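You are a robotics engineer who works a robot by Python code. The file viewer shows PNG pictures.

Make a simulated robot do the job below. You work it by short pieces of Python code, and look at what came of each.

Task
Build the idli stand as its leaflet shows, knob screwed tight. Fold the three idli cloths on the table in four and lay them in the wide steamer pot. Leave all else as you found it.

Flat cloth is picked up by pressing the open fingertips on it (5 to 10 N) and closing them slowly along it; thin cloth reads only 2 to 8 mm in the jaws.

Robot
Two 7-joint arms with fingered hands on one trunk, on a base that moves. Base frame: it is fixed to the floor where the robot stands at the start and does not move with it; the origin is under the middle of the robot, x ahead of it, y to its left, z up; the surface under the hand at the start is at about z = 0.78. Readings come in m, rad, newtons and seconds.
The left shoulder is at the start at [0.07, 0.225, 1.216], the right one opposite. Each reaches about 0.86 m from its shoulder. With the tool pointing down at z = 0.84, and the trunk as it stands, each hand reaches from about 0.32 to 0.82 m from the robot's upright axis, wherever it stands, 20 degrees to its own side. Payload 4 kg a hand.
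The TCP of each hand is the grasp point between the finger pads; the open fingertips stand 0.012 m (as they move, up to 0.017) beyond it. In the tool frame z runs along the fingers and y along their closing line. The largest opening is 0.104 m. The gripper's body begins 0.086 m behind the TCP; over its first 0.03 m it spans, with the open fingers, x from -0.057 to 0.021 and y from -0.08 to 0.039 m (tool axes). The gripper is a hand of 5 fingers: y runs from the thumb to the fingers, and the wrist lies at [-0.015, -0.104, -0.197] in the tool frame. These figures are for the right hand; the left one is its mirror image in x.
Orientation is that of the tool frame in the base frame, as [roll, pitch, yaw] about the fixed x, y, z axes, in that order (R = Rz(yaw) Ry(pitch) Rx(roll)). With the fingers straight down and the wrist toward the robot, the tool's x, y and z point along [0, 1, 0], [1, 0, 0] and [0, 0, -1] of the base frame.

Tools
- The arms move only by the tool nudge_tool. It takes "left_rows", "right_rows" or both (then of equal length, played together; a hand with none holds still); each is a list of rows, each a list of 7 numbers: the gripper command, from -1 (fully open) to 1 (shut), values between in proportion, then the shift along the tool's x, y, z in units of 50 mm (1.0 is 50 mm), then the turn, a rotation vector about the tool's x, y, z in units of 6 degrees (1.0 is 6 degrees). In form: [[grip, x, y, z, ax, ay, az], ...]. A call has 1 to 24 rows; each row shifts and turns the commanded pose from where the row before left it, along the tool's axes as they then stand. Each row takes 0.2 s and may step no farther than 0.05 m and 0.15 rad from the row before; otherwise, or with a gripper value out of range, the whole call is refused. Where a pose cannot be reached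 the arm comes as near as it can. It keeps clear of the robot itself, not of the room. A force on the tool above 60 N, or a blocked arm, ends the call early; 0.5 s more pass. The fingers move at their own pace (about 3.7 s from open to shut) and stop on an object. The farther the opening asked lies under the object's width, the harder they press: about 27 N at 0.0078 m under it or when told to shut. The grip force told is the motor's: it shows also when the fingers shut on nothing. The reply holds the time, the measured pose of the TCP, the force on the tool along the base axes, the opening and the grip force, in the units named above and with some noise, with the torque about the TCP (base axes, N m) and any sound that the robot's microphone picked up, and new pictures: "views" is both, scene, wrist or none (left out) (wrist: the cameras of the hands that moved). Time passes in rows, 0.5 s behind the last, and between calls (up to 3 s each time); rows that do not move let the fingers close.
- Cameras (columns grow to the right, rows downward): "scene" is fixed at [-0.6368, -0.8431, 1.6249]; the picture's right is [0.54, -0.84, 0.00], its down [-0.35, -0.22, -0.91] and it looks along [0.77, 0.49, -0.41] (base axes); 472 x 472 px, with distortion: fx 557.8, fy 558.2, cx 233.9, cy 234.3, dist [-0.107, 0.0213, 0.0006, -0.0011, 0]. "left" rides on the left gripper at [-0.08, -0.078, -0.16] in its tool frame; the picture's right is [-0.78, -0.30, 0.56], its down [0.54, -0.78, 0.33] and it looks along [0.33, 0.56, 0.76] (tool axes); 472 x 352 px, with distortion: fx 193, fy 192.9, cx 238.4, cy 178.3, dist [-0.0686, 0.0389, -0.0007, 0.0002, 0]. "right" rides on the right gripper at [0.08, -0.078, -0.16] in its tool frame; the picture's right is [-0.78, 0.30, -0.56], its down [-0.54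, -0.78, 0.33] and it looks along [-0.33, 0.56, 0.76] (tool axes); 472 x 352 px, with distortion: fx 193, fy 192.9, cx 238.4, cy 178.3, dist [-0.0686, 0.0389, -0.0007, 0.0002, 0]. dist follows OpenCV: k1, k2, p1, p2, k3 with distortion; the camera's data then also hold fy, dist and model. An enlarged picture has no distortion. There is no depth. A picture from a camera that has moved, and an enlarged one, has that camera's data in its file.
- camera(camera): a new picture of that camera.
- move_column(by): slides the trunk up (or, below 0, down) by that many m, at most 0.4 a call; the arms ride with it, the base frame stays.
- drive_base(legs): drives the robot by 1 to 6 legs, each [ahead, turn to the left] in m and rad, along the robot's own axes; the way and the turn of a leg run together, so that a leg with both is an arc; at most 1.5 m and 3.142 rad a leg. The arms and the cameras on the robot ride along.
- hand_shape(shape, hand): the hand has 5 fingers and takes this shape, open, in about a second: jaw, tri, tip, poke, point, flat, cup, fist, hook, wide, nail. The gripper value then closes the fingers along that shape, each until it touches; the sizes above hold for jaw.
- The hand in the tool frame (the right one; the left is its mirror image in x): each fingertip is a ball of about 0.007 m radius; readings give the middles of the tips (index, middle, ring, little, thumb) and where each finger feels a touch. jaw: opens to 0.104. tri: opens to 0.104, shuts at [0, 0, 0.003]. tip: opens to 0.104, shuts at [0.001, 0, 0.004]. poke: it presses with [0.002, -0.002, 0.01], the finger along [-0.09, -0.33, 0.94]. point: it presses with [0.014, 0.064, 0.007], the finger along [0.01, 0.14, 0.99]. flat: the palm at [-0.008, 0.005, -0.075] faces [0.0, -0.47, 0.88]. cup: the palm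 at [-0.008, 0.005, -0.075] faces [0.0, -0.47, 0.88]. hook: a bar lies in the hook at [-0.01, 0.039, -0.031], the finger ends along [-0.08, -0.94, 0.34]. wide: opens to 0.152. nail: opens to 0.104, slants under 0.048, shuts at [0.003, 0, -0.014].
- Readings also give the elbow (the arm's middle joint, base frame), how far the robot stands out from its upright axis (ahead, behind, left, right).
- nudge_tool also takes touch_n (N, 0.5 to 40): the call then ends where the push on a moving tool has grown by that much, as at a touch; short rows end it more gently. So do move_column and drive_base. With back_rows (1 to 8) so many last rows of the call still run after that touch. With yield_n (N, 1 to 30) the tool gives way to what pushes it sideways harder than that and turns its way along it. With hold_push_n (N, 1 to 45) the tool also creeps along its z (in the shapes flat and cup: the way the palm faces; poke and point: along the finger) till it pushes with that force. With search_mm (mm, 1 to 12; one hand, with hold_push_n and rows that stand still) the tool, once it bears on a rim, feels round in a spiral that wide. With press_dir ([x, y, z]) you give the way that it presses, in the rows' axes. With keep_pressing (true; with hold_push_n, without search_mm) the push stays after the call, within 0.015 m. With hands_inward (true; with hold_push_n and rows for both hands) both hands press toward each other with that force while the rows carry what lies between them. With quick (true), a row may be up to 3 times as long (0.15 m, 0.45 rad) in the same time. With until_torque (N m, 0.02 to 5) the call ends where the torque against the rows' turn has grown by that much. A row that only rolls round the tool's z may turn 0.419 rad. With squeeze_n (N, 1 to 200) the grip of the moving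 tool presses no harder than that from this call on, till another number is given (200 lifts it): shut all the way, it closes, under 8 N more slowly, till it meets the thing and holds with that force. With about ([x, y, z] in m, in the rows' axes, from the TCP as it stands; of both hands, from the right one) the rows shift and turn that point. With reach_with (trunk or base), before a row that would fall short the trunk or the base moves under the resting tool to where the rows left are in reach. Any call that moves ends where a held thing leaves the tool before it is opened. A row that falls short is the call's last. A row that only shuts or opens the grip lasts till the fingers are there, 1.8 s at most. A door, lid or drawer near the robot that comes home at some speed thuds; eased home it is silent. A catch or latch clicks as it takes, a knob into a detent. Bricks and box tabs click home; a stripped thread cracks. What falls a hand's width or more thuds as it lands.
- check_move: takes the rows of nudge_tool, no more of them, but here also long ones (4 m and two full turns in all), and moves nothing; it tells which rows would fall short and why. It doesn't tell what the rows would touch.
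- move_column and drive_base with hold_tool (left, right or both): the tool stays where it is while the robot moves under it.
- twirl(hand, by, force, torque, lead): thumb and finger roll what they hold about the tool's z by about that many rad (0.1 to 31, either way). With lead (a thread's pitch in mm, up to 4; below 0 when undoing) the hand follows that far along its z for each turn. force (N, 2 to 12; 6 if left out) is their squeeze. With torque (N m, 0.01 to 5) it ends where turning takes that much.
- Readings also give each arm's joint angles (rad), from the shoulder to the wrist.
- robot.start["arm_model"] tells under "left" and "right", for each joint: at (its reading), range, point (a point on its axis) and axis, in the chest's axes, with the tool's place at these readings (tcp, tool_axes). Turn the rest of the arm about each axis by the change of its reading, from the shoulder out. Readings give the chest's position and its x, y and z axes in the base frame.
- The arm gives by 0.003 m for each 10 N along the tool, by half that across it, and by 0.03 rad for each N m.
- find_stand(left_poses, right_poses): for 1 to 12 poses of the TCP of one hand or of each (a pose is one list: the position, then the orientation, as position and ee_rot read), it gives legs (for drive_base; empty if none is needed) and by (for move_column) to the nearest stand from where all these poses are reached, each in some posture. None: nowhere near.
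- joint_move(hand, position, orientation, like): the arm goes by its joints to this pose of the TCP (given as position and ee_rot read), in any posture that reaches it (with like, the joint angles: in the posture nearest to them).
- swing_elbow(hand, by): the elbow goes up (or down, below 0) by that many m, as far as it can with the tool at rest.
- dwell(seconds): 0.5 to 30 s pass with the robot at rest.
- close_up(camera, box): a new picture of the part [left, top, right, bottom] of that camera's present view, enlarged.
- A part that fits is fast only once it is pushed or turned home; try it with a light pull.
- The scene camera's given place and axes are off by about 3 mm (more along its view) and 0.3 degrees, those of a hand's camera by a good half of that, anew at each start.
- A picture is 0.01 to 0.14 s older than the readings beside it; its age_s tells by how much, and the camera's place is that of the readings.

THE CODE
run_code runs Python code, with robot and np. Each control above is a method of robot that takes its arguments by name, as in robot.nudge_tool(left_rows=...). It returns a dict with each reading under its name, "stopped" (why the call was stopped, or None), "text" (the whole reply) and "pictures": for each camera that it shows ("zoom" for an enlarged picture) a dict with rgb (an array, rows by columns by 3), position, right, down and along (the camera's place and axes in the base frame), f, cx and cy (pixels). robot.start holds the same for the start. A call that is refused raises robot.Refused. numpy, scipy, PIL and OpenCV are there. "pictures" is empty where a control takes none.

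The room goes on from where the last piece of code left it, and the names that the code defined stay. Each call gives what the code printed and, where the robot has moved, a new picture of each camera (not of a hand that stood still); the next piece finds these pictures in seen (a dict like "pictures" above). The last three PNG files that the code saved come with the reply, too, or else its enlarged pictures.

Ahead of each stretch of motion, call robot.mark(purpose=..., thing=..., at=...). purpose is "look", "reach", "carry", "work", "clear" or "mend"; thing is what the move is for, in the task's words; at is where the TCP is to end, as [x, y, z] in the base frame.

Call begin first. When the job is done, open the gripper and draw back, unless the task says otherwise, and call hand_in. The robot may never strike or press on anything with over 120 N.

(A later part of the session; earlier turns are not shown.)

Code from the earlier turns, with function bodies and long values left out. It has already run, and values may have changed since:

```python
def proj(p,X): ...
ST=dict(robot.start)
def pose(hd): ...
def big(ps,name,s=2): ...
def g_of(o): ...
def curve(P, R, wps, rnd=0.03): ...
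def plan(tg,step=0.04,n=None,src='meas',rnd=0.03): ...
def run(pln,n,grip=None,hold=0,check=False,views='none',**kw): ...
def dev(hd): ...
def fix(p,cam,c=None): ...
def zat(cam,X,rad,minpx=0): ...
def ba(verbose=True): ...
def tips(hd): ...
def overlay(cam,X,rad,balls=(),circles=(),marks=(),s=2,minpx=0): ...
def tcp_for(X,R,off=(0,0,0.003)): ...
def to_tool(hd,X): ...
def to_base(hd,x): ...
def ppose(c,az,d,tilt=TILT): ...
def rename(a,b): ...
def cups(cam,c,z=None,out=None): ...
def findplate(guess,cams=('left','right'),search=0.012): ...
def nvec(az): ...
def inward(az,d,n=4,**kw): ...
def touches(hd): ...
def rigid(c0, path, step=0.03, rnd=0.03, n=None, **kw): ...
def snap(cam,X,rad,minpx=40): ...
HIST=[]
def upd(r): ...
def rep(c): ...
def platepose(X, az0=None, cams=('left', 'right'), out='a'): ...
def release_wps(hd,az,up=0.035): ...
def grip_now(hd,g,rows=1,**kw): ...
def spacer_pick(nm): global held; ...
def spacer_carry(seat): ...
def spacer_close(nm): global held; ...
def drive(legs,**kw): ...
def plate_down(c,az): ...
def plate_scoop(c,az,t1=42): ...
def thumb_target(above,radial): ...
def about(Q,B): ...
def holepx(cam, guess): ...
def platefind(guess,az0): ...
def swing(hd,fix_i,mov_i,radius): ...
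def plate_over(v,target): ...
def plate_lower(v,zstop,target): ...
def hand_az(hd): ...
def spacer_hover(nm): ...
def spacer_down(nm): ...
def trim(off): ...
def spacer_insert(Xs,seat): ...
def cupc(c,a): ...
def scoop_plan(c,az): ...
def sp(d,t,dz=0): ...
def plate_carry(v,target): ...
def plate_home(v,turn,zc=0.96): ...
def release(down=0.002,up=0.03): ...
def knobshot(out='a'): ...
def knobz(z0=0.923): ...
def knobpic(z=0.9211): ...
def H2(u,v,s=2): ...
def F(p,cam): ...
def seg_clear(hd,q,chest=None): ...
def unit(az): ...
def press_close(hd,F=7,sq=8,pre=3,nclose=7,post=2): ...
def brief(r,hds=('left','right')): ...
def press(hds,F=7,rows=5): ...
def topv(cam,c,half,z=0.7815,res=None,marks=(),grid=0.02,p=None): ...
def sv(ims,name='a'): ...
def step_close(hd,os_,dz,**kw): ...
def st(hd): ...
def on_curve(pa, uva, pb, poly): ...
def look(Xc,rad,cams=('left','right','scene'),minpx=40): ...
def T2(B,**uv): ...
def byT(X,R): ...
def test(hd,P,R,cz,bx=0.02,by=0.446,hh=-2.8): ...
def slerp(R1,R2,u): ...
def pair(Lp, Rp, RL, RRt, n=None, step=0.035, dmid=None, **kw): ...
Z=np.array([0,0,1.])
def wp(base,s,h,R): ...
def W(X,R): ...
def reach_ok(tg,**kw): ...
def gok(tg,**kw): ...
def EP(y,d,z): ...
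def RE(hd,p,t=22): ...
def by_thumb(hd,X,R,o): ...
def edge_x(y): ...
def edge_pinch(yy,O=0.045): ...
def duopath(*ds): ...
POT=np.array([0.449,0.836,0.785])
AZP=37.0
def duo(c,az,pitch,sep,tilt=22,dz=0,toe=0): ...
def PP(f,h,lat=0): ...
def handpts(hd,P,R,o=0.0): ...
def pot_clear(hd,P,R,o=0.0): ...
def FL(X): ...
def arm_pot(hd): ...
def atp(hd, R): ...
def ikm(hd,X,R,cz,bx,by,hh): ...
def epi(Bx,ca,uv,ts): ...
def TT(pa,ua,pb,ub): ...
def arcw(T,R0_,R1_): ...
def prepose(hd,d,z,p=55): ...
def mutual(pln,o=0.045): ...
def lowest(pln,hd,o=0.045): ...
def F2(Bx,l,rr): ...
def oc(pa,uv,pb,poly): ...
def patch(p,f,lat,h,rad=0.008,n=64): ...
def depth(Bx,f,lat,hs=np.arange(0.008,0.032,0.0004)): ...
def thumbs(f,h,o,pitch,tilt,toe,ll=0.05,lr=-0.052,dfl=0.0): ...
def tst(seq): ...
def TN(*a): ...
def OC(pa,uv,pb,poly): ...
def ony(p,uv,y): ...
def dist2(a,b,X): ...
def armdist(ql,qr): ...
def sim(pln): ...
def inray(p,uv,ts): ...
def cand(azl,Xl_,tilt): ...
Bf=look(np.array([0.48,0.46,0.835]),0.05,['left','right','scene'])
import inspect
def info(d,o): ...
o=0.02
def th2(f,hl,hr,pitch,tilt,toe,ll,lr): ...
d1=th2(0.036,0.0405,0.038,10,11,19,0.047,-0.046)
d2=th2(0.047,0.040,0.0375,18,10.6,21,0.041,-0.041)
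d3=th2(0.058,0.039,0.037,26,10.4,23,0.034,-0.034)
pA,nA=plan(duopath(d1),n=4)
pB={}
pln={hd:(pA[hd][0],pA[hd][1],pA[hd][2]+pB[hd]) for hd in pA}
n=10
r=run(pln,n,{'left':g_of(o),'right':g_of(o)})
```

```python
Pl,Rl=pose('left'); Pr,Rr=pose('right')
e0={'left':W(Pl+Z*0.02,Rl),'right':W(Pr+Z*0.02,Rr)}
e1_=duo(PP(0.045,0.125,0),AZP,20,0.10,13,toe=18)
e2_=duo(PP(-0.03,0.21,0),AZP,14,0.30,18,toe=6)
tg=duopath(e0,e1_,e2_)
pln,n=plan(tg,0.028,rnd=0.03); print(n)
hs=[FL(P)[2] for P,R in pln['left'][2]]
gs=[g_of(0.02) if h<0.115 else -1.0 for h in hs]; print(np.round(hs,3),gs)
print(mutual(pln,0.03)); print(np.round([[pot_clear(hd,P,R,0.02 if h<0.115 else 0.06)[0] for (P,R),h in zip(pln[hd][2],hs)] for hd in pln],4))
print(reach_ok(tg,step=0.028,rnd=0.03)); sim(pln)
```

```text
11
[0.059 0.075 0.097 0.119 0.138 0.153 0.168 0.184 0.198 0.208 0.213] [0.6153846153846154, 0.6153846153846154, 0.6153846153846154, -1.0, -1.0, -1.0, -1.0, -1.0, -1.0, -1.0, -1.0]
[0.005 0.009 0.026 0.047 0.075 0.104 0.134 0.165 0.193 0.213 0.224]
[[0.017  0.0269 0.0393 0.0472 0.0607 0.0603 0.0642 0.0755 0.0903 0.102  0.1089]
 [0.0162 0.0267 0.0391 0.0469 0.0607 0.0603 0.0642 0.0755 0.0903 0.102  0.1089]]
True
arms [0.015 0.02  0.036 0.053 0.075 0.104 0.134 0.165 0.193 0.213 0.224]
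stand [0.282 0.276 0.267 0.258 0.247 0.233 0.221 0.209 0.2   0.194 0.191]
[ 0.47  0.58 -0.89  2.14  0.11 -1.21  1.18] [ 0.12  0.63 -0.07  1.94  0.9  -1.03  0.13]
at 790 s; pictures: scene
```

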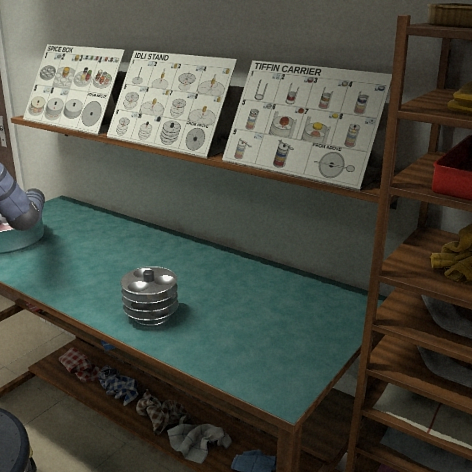

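```python
robot.mark(purpose='clear',thing='pink idli cloth in the steamer pot',at=[float(x) for x in e2_['right'][0]])
r=run(pln,n,{'left':gs,'right':gs}); brief(r)
B=look(PP(0.005,0.02),0.125,cams=('left','right','scene'))
print(FL(B['left']['position']),FL(B['right']['position']))
```

```text
left [0.333  0.9373 0.9975] F [-0.4, -2.5, -1.5] open 0.103 ff 0.1 el [-0.09, 1.076, 1.068] None
right [0.5144 0.6974 0.9981] F [-1.2, -0.3, -0.5] open 0.101 ff 0.2 el [0.255, 0.329, 1.053] None
t 792.7 stop None clear 0.189 {}
{'left': True, 'right': True, 'scene': True}
[-0.1521  0.1359  0.3659] [-0.1513 -0.1346  0.3632]
at 793 s; pictures: scene, right, left, a.png, b.png
```

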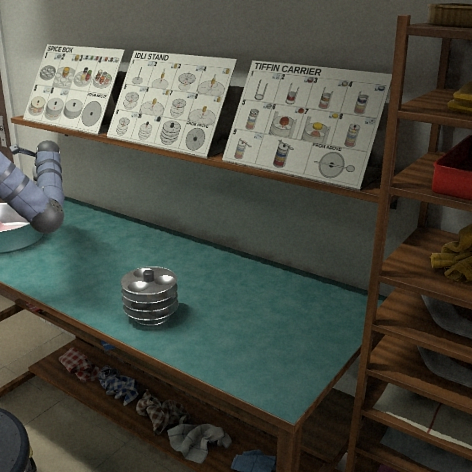

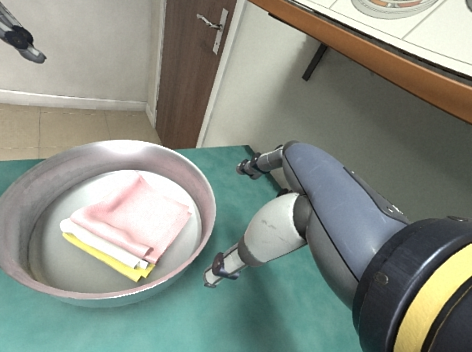

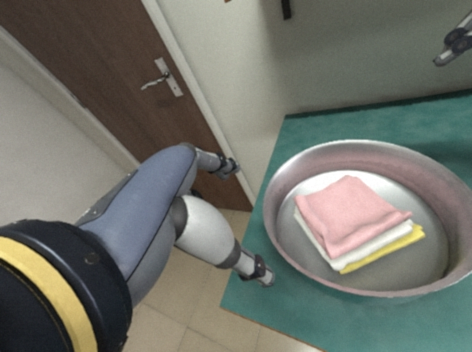

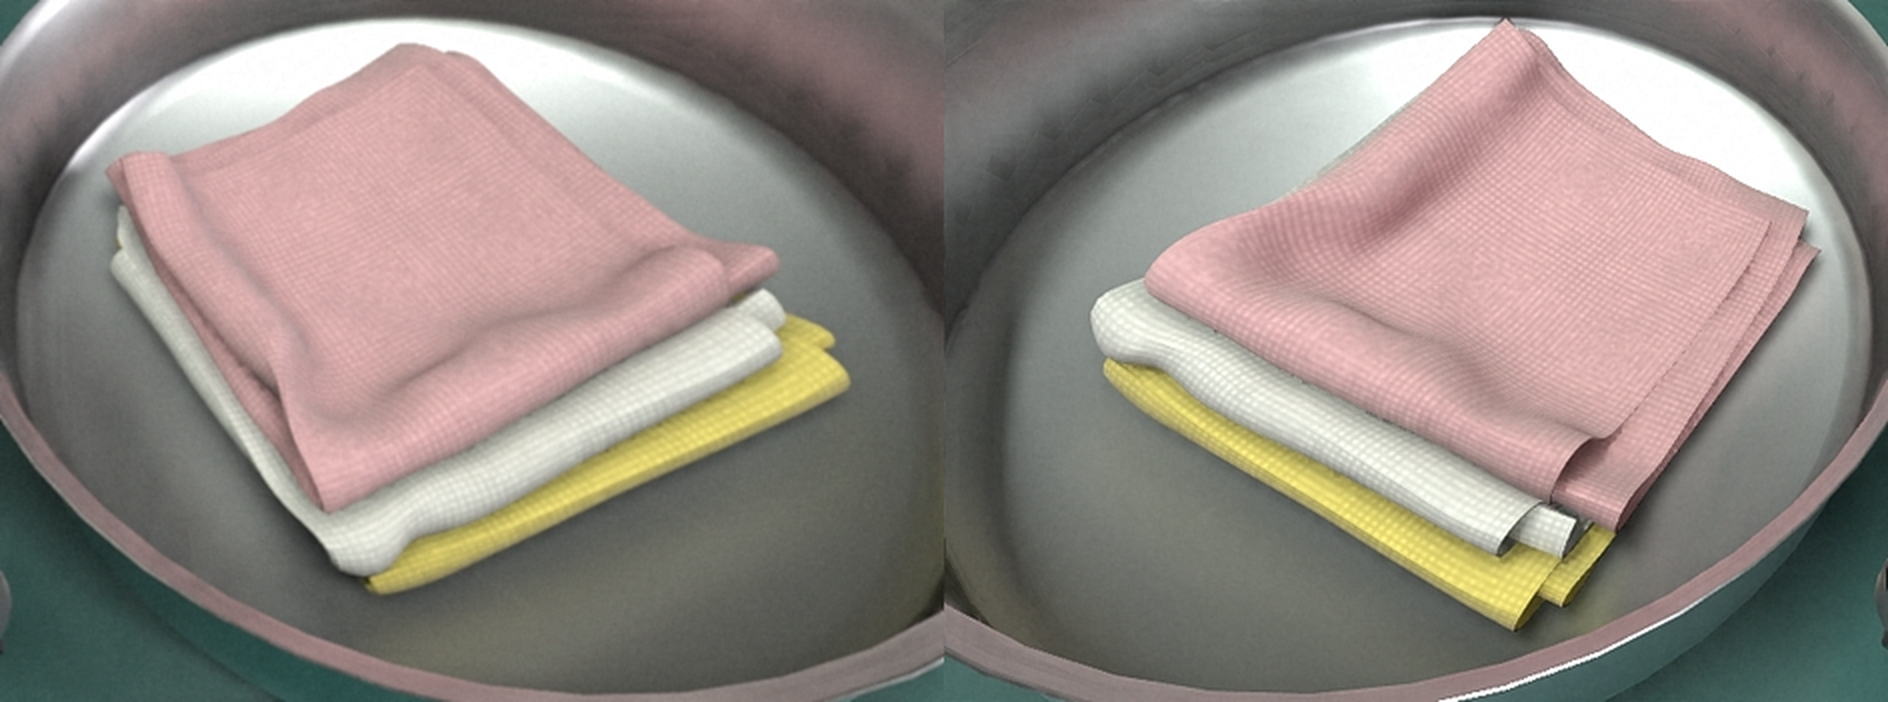

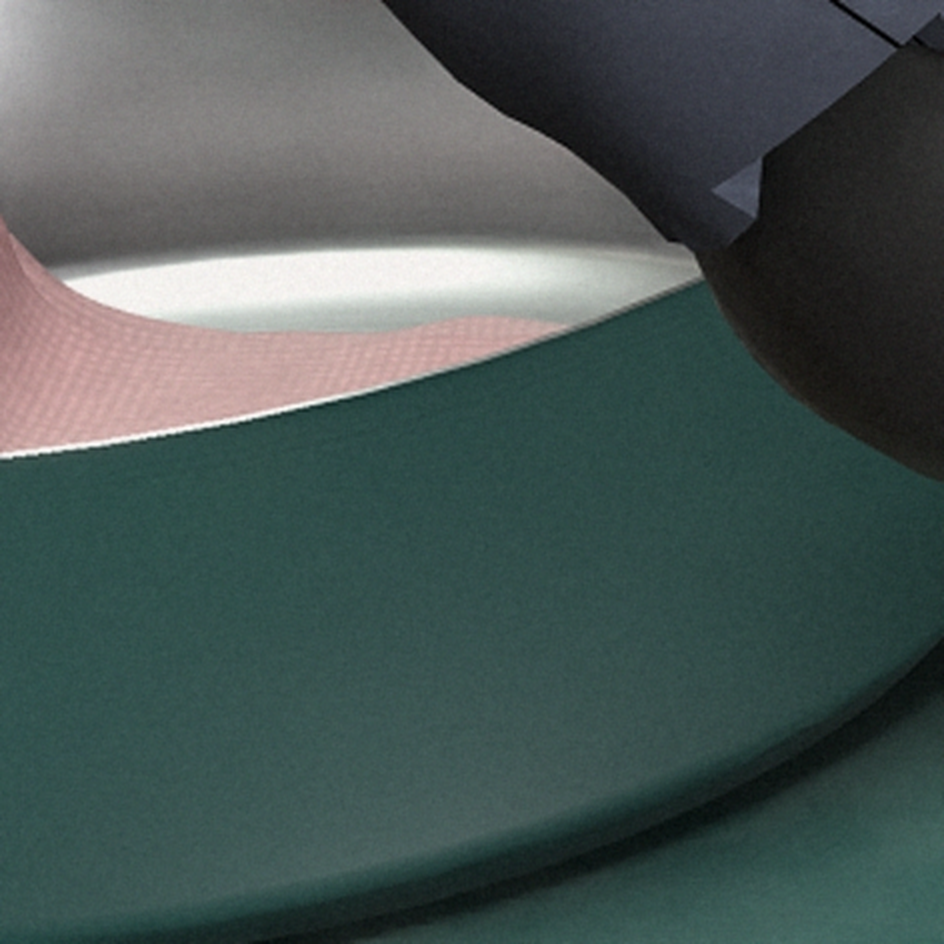

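```python
for nm,uv in {'near-left':dict(left=(328,511),right=(1145-944,285)),'far-left':dict(left=(122,155),right=(1507-944,18)),'far-right top':dict(left=(437,66),right=(1768-944,220)),'near-right':dict(left=(776,268),right=(1618-944,530))}.items():
    X,res=T2(B,**uv); print(nm,FL(X),res)
s1_=robot.close_up(camera='scene',box=[105,250,195,340])['pictures']['zoom']
s2_=robot.close_up(camera='scene',box=[100,45,245,165])['pictures']['zoom']
big([s1_],'a',2); big([s2_],'b',3)
Br=zat('right',PP(0.0,0.02,-0.075),0.075,40); Bl=zat('left',PP(0.0,0.025,0.065),0.075,40); big([Bl,Br],'c',2)
```

```text
near-left [-0.0508  0.0676  0.0295] [[-0.6, -0.9], [-0.8, 0.8]]
far-left [0.0787 0.054  0.0464] [[-0.0, -0.0], [-0.0, 0.0]]
far-right top [ 0.0661 -0.0657  0.0253] [[-1.6, -2.4], [-1.5, 2.4]]
near-right [-0.0465 -0.0843  0.0209] [[0.0, 0.0], [0.0, -0.0]]
at 793 s; pictures: a.png, b.png, c.png
```

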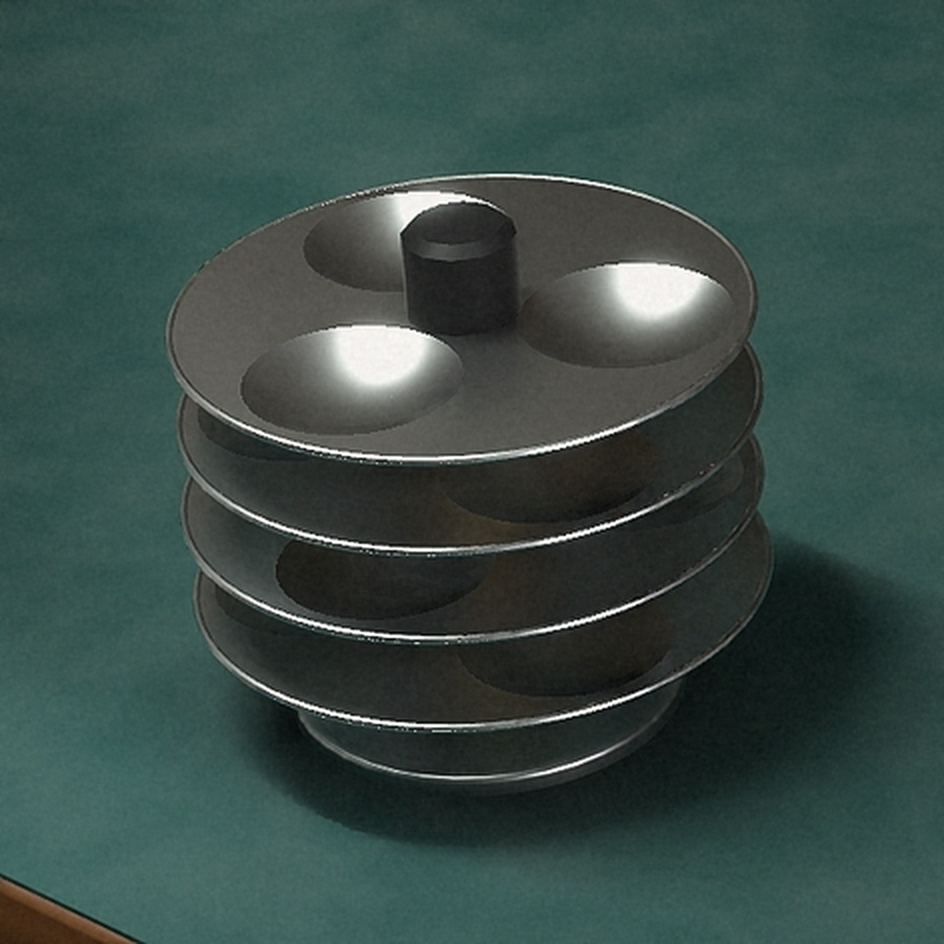

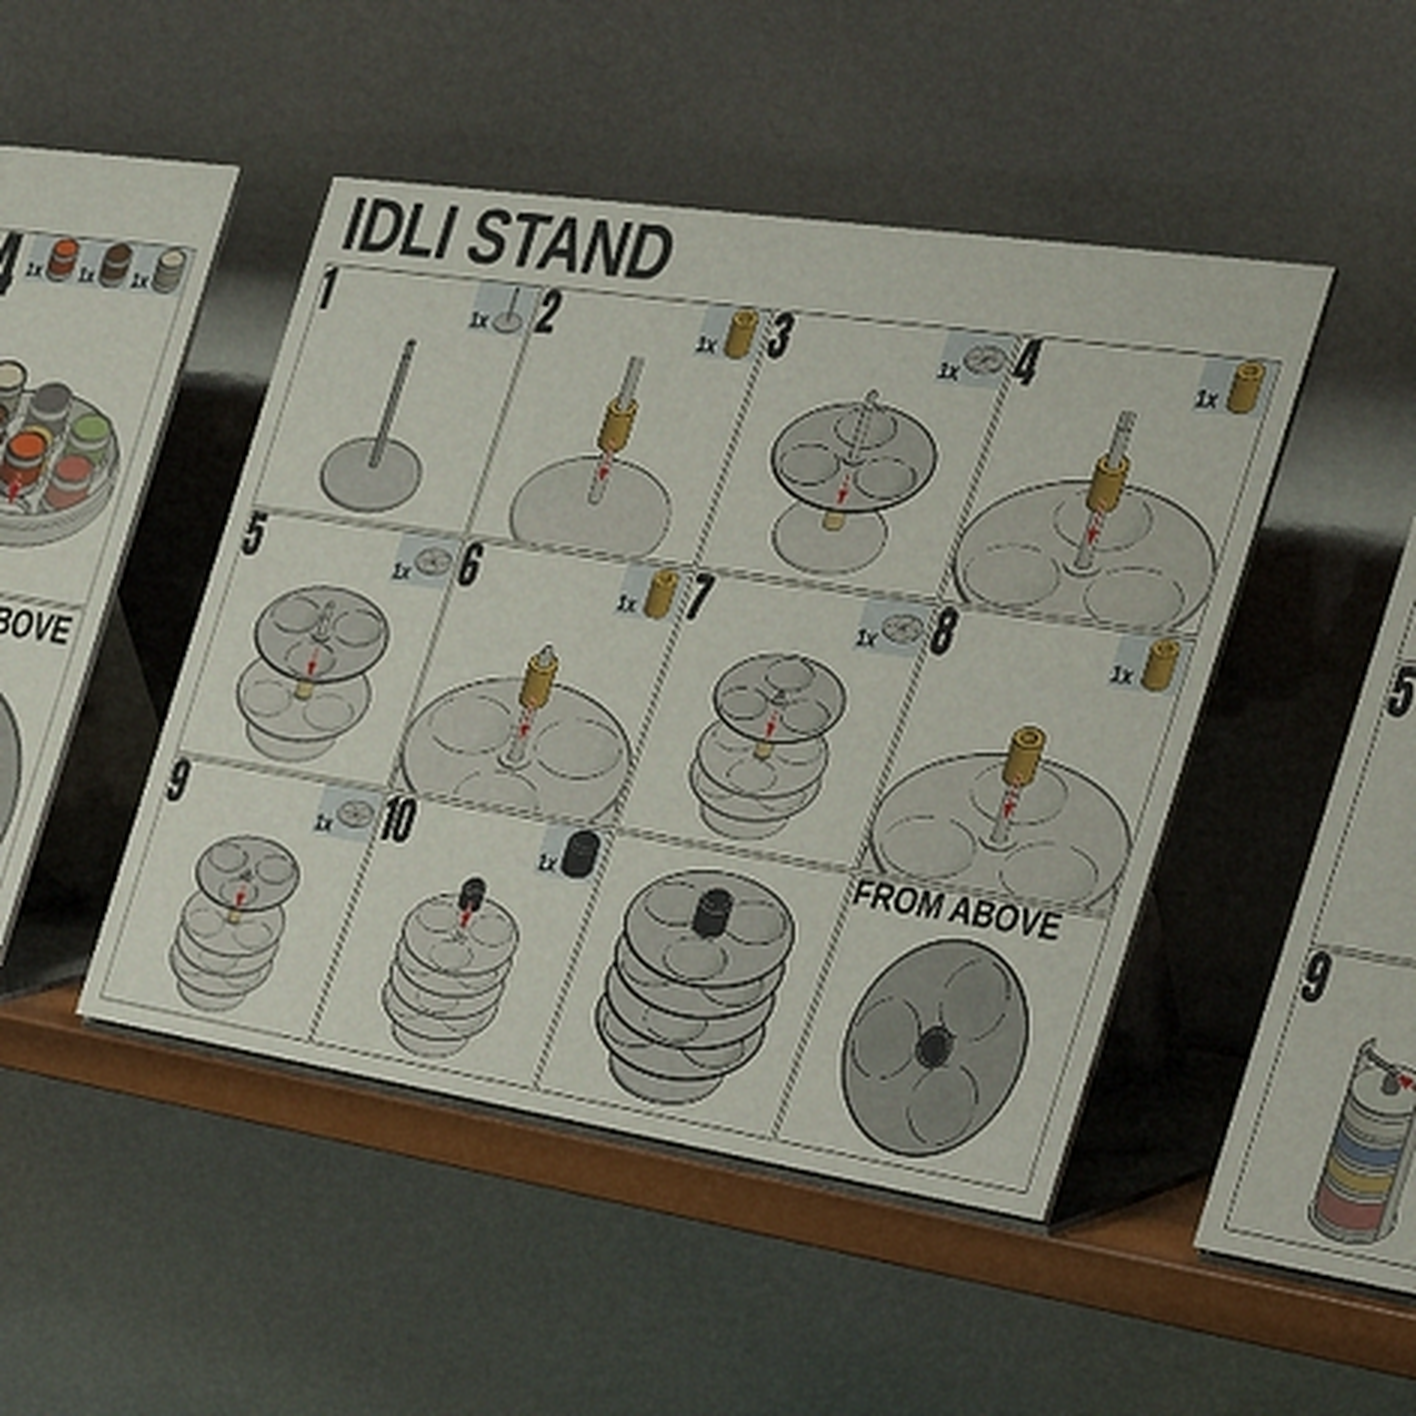

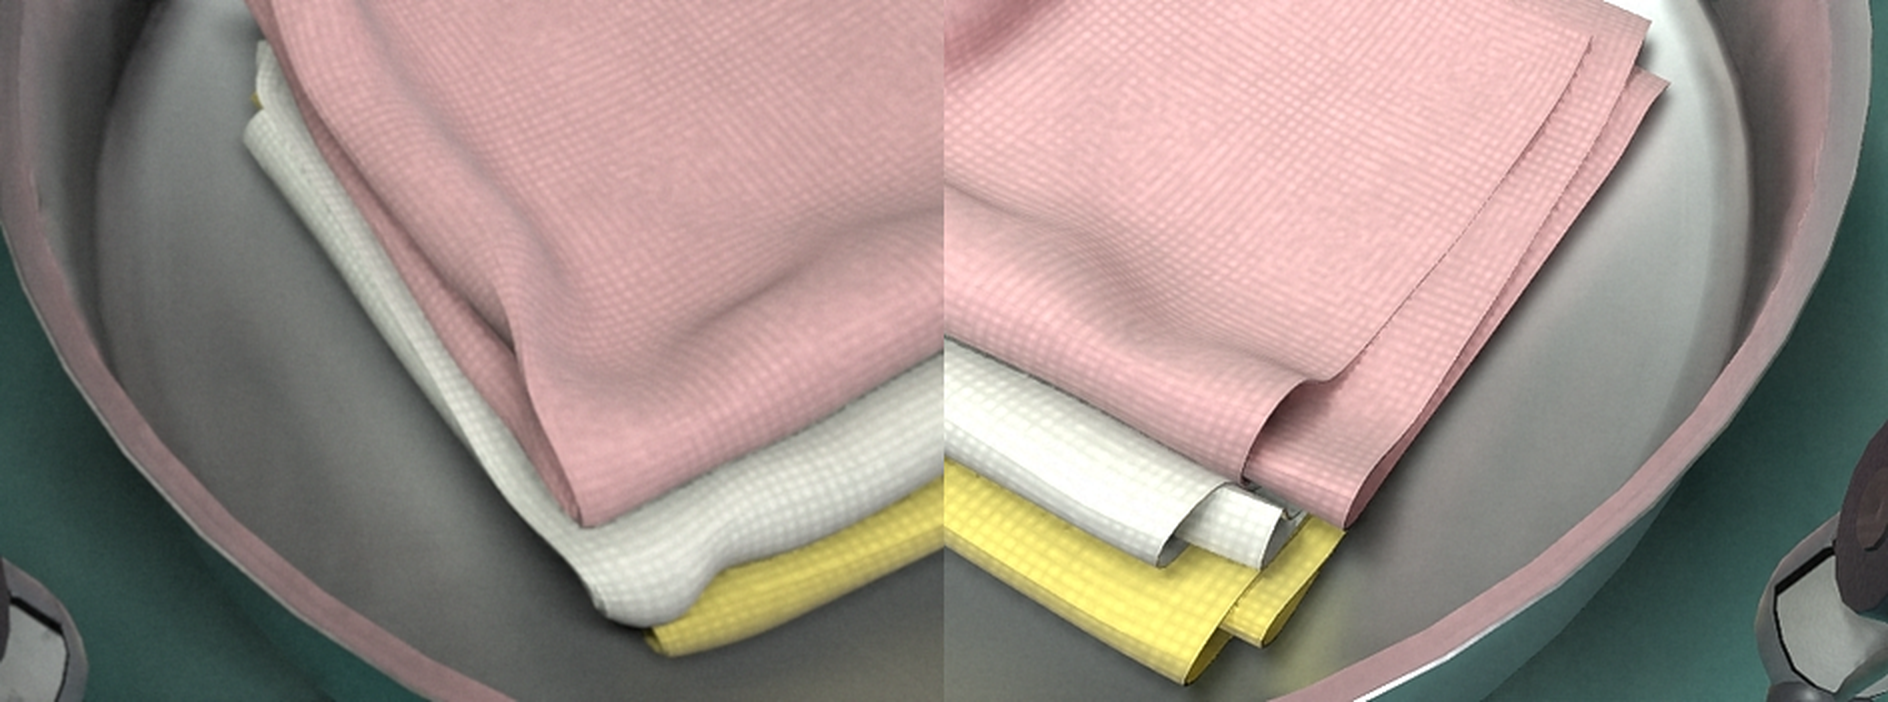

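```python
Pr=pose('right')[0]; hd_=ST['robot x, y, heading'][2]
robot.mark(purpose='clear',thing='steamer pot with the idli cloths',at=[float(Pr[0]-0.1*np.cos(hd_)),float(Pr[1]-0.1*np.sin(hd_)),float(Pr[2])])
r=drive([[-0.10,0.0]]); brief(r)
B=look(PP(0.0,0.04),0.17,cams=('left','right'))
for cam in ('left','right'):
    print(cam,[np.round(np.array(proj(B[cam],POT*[1,1,0]+0.14*unit(a)+0.87*Z))*2).tolist() for a in (37,127,217,307)])
```

```text
base [-0.1526, 0.5783, 0.541] None
left [0.2486 0.887  0.9973] F [-1.0, -0.1, -1.6] open 0.103 ff 0.1 el [-0.175, 1.026, 1.068] None
right [0.4301 0.6468 0.9979] F [0.3, 0.0, -0.7] open 0.101 ff 0.1 el [0.169, 0.279, 1.053] None
t 794.4 stop None clear 0.187 {}
{'left': True, 'right': True}
left [[198.0, 37.0], [50.0, 359.0], [682.0, 455.0], [697.0, 15.0]]
right [[739.0, 25.0], [239.0, 6.0], [272.0, 467.0], [901.0, 358.0]]
at 794 s; pictures: scene, right, left, a.png
```

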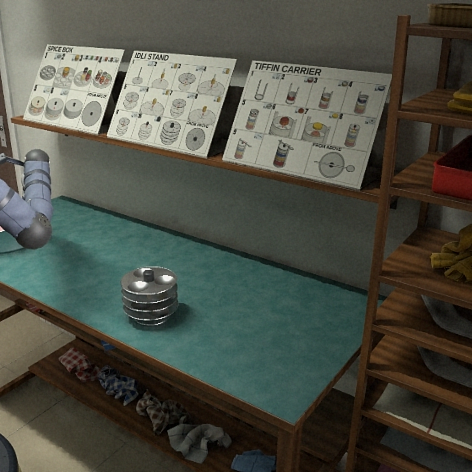

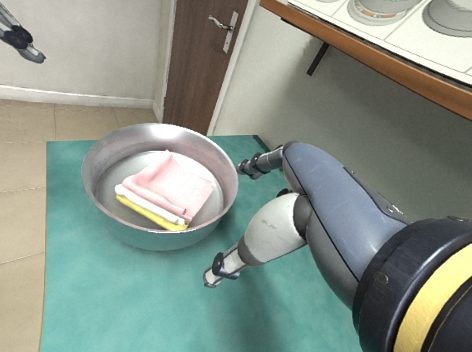

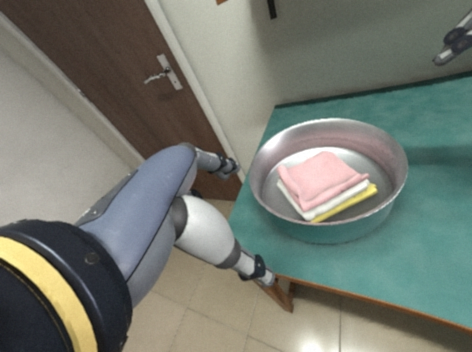

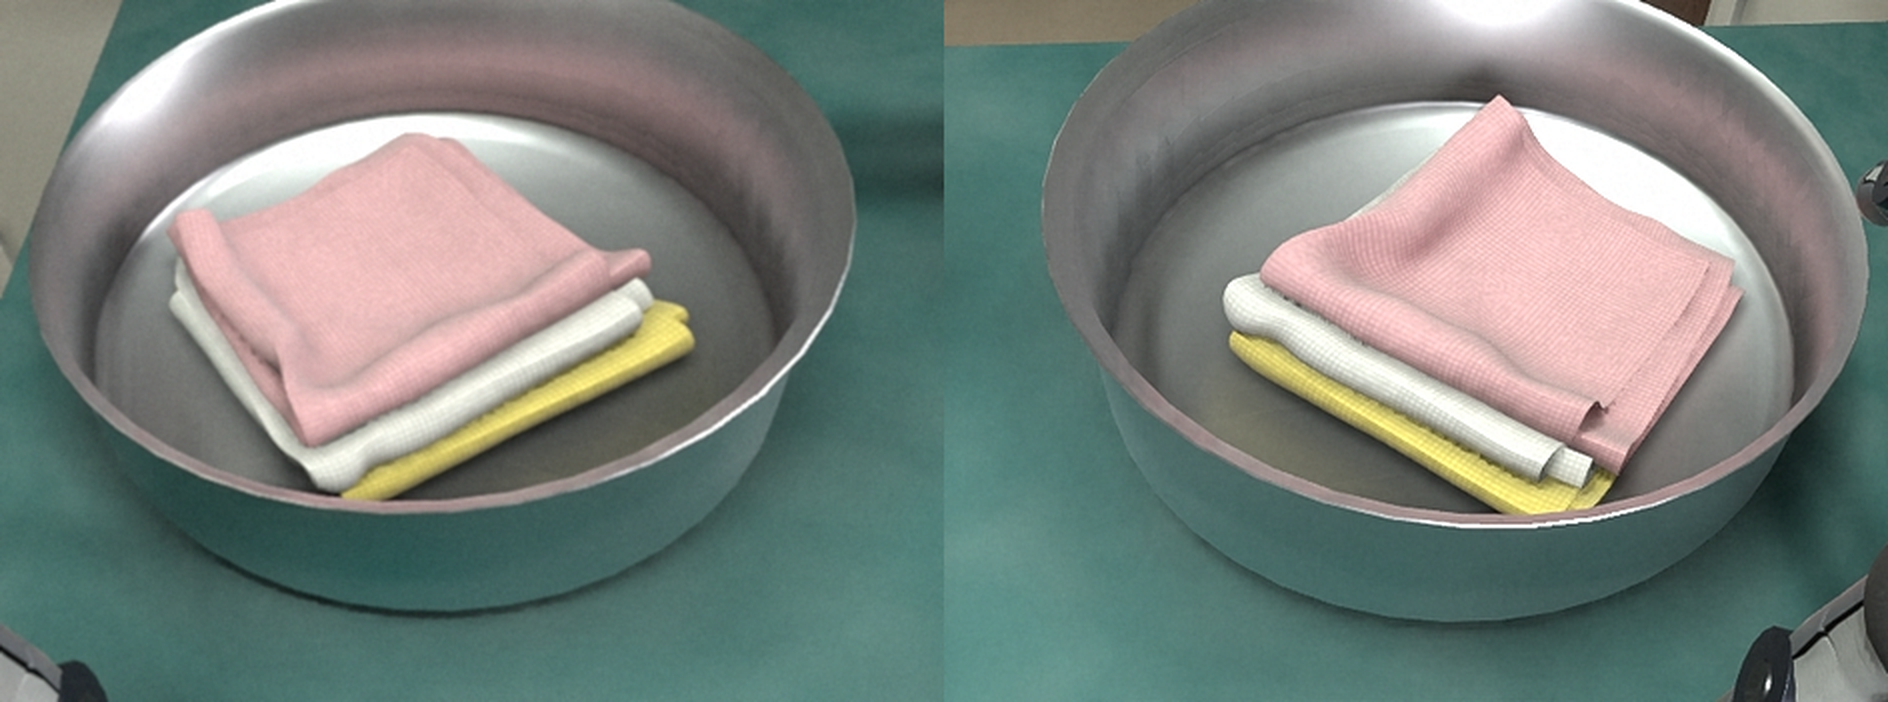

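Request:
hand_in()

```text
Handed in.
```

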